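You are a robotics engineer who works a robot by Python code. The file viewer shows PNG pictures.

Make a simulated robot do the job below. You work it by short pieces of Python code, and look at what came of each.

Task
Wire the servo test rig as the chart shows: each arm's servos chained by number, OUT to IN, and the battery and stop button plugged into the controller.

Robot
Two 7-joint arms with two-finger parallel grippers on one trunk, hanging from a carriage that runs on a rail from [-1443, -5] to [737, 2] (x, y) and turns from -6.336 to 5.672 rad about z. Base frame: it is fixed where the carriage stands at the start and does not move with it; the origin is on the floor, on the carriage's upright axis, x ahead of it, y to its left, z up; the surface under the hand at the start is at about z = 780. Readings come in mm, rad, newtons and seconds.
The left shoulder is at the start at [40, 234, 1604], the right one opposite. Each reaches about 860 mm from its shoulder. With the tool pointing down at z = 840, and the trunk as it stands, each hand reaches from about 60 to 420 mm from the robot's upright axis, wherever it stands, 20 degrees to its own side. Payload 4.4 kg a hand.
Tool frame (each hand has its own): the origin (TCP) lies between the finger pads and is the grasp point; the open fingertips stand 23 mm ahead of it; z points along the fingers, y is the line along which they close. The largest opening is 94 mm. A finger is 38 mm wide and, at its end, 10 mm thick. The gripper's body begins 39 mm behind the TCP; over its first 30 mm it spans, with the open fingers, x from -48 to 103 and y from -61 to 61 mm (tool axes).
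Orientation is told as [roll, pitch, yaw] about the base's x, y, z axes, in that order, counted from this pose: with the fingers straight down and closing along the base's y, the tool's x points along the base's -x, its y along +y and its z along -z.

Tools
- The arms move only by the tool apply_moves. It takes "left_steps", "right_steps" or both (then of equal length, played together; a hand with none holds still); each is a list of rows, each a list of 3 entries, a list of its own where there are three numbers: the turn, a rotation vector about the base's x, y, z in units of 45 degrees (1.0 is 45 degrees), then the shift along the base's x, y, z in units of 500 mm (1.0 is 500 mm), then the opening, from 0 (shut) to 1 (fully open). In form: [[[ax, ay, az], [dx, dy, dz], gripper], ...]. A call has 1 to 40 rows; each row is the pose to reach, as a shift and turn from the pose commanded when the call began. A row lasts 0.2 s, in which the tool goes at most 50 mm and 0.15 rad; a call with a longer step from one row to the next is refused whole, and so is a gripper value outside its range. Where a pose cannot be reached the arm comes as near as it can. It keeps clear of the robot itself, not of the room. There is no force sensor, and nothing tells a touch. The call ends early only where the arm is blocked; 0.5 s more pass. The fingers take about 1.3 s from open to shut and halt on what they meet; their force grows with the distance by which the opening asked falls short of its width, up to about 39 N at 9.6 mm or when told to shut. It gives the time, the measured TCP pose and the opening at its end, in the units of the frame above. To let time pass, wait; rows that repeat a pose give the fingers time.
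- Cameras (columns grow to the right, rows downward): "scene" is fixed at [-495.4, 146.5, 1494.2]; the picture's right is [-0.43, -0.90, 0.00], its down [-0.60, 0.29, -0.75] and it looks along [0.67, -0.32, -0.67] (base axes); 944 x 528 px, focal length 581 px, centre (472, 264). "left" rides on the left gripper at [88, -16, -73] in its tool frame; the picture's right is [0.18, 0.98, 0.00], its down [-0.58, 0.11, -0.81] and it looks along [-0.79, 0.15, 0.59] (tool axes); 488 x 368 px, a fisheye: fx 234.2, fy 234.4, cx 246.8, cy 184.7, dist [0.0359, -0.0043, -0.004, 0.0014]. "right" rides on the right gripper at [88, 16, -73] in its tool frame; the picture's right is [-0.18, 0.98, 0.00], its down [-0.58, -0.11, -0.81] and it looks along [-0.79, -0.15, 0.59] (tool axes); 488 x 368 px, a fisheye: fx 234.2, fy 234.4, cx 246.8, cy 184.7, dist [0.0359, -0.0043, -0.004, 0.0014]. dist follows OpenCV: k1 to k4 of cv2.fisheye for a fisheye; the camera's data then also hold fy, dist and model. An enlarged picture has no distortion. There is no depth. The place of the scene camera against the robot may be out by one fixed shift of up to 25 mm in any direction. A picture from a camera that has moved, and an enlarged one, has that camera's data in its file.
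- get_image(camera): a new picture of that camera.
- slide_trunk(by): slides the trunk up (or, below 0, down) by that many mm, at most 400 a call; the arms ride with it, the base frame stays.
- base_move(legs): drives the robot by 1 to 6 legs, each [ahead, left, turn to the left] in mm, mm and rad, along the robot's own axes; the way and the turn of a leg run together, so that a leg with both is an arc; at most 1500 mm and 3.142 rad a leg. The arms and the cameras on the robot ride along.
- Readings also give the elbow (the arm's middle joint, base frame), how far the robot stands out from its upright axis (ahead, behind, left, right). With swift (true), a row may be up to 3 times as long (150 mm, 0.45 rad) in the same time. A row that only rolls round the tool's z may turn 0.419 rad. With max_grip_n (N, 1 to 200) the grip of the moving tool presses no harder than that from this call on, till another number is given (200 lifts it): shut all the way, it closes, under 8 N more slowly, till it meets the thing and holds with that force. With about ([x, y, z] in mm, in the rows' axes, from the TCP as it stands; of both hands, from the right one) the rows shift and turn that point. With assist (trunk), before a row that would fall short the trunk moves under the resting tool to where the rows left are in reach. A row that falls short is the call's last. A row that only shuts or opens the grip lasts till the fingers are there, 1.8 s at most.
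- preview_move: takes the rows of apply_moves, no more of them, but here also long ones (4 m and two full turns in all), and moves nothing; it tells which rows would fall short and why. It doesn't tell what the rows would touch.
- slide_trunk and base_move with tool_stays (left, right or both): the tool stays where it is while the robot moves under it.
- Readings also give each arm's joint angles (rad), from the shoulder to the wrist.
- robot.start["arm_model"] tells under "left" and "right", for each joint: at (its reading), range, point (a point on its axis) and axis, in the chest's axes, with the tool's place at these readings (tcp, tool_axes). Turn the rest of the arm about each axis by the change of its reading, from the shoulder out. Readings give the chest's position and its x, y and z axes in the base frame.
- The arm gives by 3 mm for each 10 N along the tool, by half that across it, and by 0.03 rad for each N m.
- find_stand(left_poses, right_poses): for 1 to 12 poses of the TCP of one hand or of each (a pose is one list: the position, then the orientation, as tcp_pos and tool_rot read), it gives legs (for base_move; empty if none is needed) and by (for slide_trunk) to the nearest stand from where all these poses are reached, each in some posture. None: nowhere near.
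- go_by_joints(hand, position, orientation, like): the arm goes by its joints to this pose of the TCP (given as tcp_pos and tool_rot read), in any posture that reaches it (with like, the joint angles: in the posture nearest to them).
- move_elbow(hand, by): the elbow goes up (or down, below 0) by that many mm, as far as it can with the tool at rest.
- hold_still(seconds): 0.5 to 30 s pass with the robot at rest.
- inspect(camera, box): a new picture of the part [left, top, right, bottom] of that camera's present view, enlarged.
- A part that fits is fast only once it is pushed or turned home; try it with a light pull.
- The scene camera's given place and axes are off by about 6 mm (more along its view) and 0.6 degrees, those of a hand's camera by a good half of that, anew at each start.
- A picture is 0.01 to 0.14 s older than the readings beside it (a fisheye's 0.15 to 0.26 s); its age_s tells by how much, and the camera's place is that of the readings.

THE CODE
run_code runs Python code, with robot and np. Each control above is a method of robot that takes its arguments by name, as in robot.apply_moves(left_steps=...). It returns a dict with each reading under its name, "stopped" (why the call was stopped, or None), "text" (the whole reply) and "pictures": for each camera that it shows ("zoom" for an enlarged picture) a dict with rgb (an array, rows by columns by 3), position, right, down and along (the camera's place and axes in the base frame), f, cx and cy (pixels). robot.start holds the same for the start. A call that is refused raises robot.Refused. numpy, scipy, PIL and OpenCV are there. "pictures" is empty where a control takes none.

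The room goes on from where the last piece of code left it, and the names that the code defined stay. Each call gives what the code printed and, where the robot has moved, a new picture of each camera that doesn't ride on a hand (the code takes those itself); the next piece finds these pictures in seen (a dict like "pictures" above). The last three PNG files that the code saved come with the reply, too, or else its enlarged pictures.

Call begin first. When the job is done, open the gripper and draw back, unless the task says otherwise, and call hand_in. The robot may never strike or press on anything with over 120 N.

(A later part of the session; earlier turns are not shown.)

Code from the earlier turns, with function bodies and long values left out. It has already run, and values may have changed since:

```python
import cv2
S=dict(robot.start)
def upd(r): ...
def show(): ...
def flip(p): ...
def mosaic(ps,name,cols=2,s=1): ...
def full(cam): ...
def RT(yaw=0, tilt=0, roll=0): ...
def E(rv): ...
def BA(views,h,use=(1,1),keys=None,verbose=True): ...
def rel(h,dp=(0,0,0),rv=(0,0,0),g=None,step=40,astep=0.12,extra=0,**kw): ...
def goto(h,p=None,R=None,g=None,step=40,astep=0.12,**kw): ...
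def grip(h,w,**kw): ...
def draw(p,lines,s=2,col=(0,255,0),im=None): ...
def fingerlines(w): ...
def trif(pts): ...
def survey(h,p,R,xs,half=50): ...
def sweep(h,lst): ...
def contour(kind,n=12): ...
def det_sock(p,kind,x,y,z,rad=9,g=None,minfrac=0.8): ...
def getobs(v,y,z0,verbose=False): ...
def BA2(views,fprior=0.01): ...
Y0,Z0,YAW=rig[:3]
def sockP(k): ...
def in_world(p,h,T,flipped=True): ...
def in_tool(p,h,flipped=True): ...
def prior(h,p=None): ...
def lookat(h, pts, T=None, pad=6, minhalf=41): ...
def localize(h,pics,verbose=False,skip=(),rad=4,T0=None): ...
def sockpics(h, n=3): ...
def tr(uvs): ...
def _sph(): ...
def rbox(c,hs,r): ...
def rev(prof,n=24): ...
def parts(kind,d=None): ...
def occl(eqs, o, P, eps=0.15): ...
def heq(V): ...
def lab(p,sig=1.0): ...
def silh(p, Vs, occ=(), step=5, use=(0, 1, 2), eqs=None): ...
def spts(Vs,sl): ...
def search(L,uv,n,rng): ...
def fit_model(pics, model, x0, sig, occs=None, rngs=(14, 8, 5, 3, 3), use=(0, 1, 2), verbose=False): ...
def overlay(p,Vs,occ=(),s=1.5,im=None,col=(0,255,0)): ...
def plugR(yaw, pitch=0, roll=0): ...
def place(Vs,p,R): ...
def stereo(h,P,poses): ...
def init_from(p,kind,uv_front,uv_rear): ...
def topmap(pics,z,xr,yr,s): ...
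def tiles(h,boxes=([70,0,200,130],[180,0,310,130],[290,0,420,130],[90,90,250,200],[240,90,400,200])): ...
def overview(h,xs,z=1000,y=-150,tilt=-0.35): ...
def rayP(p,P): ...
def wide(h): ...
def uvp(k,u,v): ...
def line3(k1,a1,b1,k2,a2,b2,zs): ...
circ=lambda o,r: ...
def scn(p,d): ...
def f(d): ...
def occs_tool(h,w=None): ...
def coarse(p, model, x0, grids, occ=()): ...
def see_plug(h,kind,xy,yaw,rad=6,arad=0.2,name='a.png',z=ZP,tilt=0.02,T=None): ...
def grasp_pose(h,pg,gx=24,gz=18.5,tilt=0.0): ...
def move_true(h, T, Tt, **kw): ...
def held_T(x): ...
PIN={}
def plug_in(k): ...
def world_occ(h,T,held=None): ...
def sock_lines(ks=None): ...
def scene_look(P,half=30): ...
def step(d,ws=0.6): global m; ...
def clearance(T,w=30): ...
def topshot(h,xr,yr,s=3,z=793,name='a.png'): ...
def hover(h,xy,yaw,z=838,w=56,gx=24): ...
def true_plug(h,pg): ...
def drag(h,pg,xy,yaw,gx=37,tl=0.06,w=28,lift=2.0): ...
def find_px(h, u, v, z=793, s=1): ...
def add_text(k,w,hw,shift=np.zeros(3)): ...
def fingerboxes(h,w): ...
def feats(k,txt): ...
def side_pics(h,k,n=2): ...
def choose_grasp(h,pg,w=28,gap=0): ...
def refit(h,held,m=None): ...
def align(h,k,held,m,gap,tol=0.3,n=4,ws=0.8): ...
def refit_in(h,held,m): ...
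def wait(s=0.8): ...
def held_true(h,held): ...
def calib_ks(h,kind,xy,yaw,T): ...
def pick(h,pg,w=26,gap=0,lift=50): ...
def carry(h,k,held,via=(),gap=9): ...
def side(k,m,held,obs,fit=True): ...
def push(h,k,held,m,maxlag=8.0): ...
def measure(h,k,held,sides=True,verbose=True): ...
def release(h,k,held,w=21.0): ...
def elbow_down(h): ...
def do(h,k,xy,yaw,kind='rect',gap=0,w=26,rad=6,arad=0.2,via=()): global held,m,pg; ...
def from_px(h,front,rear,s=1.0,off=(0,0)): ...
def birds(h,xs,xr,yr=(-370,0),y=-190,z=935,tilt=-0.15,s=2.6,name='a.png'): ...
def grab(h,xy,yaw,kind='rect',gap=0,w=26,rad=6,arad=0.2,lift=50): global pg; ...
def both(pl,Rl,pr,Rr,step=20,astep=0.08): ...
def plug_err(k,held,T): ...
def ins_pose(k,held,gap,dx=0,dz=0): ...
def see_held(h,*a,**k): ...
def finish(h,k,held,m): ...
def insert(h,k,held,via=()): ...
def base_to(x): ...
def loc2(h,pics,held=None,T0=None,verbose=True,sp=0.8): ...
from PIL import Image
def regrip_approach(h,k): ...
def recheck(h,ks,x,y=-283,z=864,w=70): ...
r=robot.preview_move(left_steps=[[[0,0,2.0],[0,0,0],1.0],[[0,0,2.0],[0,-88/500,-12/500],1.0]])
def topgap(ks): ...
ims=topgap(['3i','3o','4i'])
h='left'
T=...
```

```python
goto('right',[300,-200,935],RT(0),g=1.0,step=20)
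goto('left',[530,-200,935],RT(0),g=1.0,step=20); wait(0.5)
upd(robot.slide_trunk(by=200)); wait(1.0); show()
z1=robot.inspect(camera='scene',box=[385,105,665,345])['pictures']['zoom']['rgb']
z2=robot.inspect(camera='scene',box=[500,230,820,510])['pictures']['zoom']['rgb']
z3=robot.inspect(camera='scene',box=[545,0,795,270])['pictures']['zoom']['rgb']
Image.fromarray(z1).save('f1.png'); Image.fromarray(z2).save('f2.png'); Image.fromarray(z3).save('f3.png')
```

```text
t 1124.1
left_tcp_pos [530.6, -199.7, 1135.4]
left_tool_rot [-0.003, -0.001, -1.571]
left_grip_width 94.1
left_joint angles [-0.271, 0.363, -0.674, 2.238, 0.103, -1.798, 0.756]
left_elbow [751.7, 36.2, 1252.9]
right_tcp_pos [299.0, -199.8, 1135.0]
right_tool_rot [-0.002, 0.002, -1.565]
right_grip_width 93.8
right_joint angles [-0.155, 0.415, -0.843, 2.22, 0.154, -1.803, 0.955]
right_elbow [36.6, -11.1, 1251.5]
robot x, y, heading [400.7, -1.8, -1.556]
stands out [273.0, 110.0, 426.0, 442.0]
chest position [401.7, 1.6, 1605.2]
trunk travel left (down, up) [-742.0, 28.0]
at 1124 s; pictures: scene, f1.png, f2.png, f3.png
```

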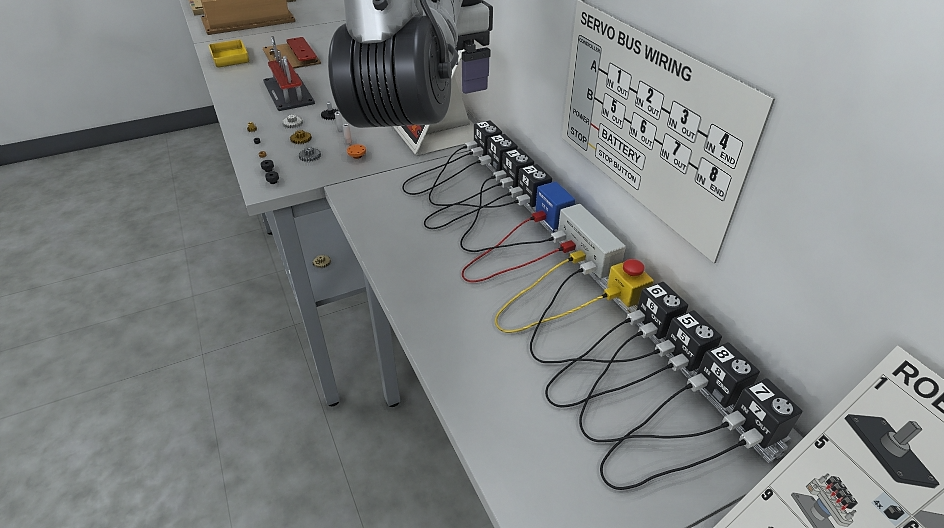

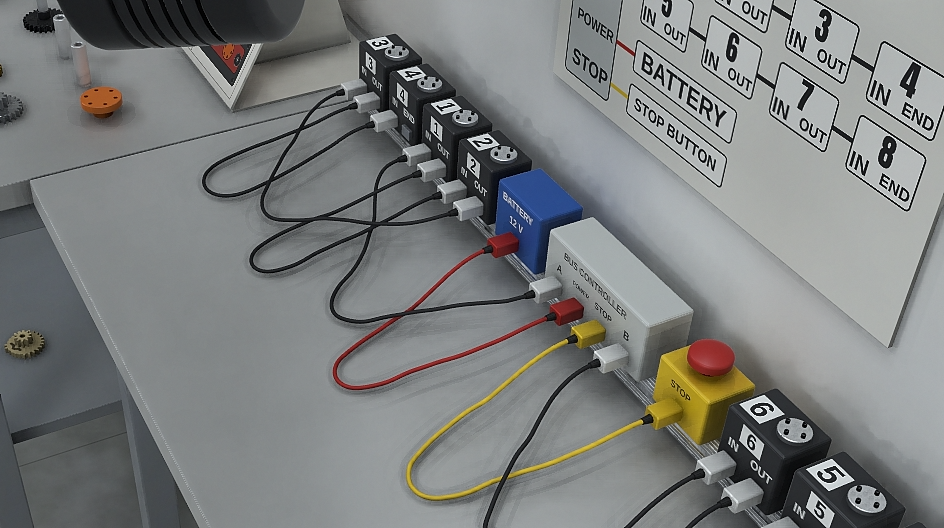

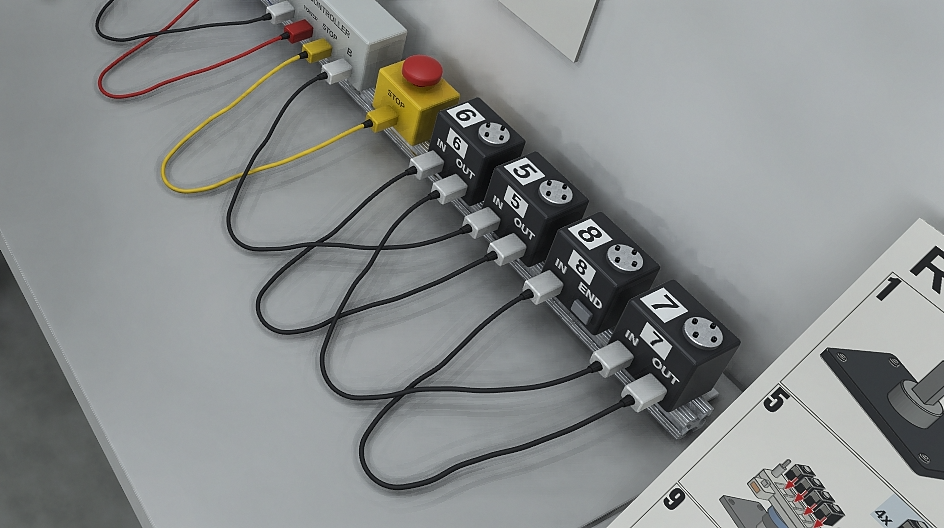

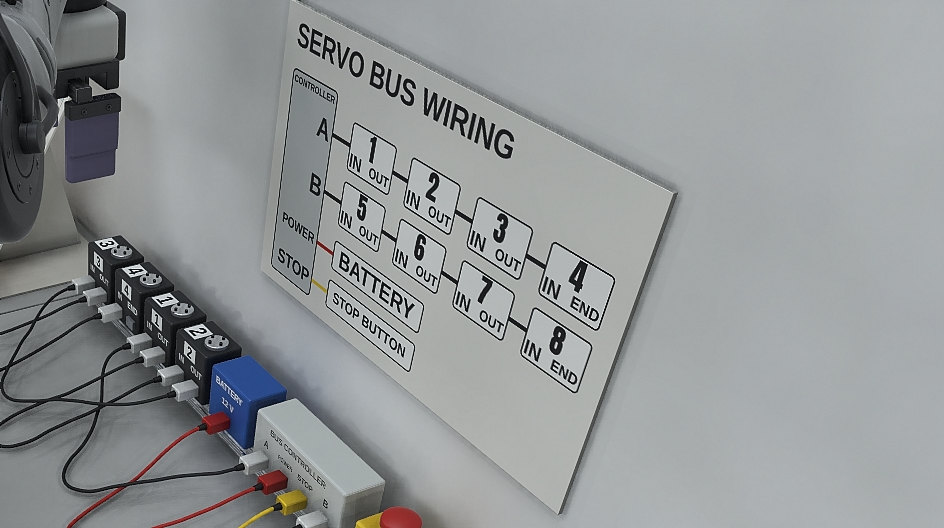

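```python
a=robot.start['pictures']['scene']['rgb']; b=robot.get_image(camera='scene')['pictures']['scene']['rgb']
Image.fromarray(np.vstack([a,b])).save('cmp.png')
```

```text
at 1124 s; pictures: cmp.png
```

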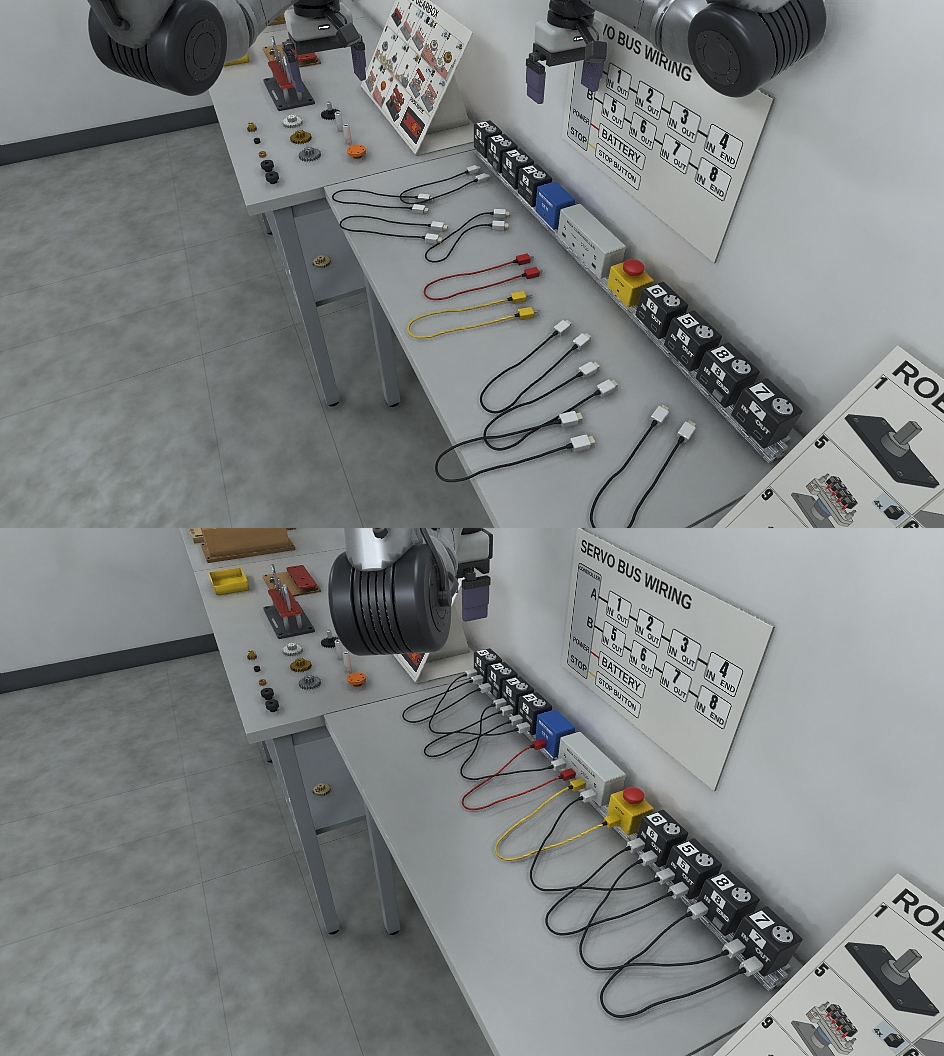

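Request:
hand_in()

```text
Handed in.
```

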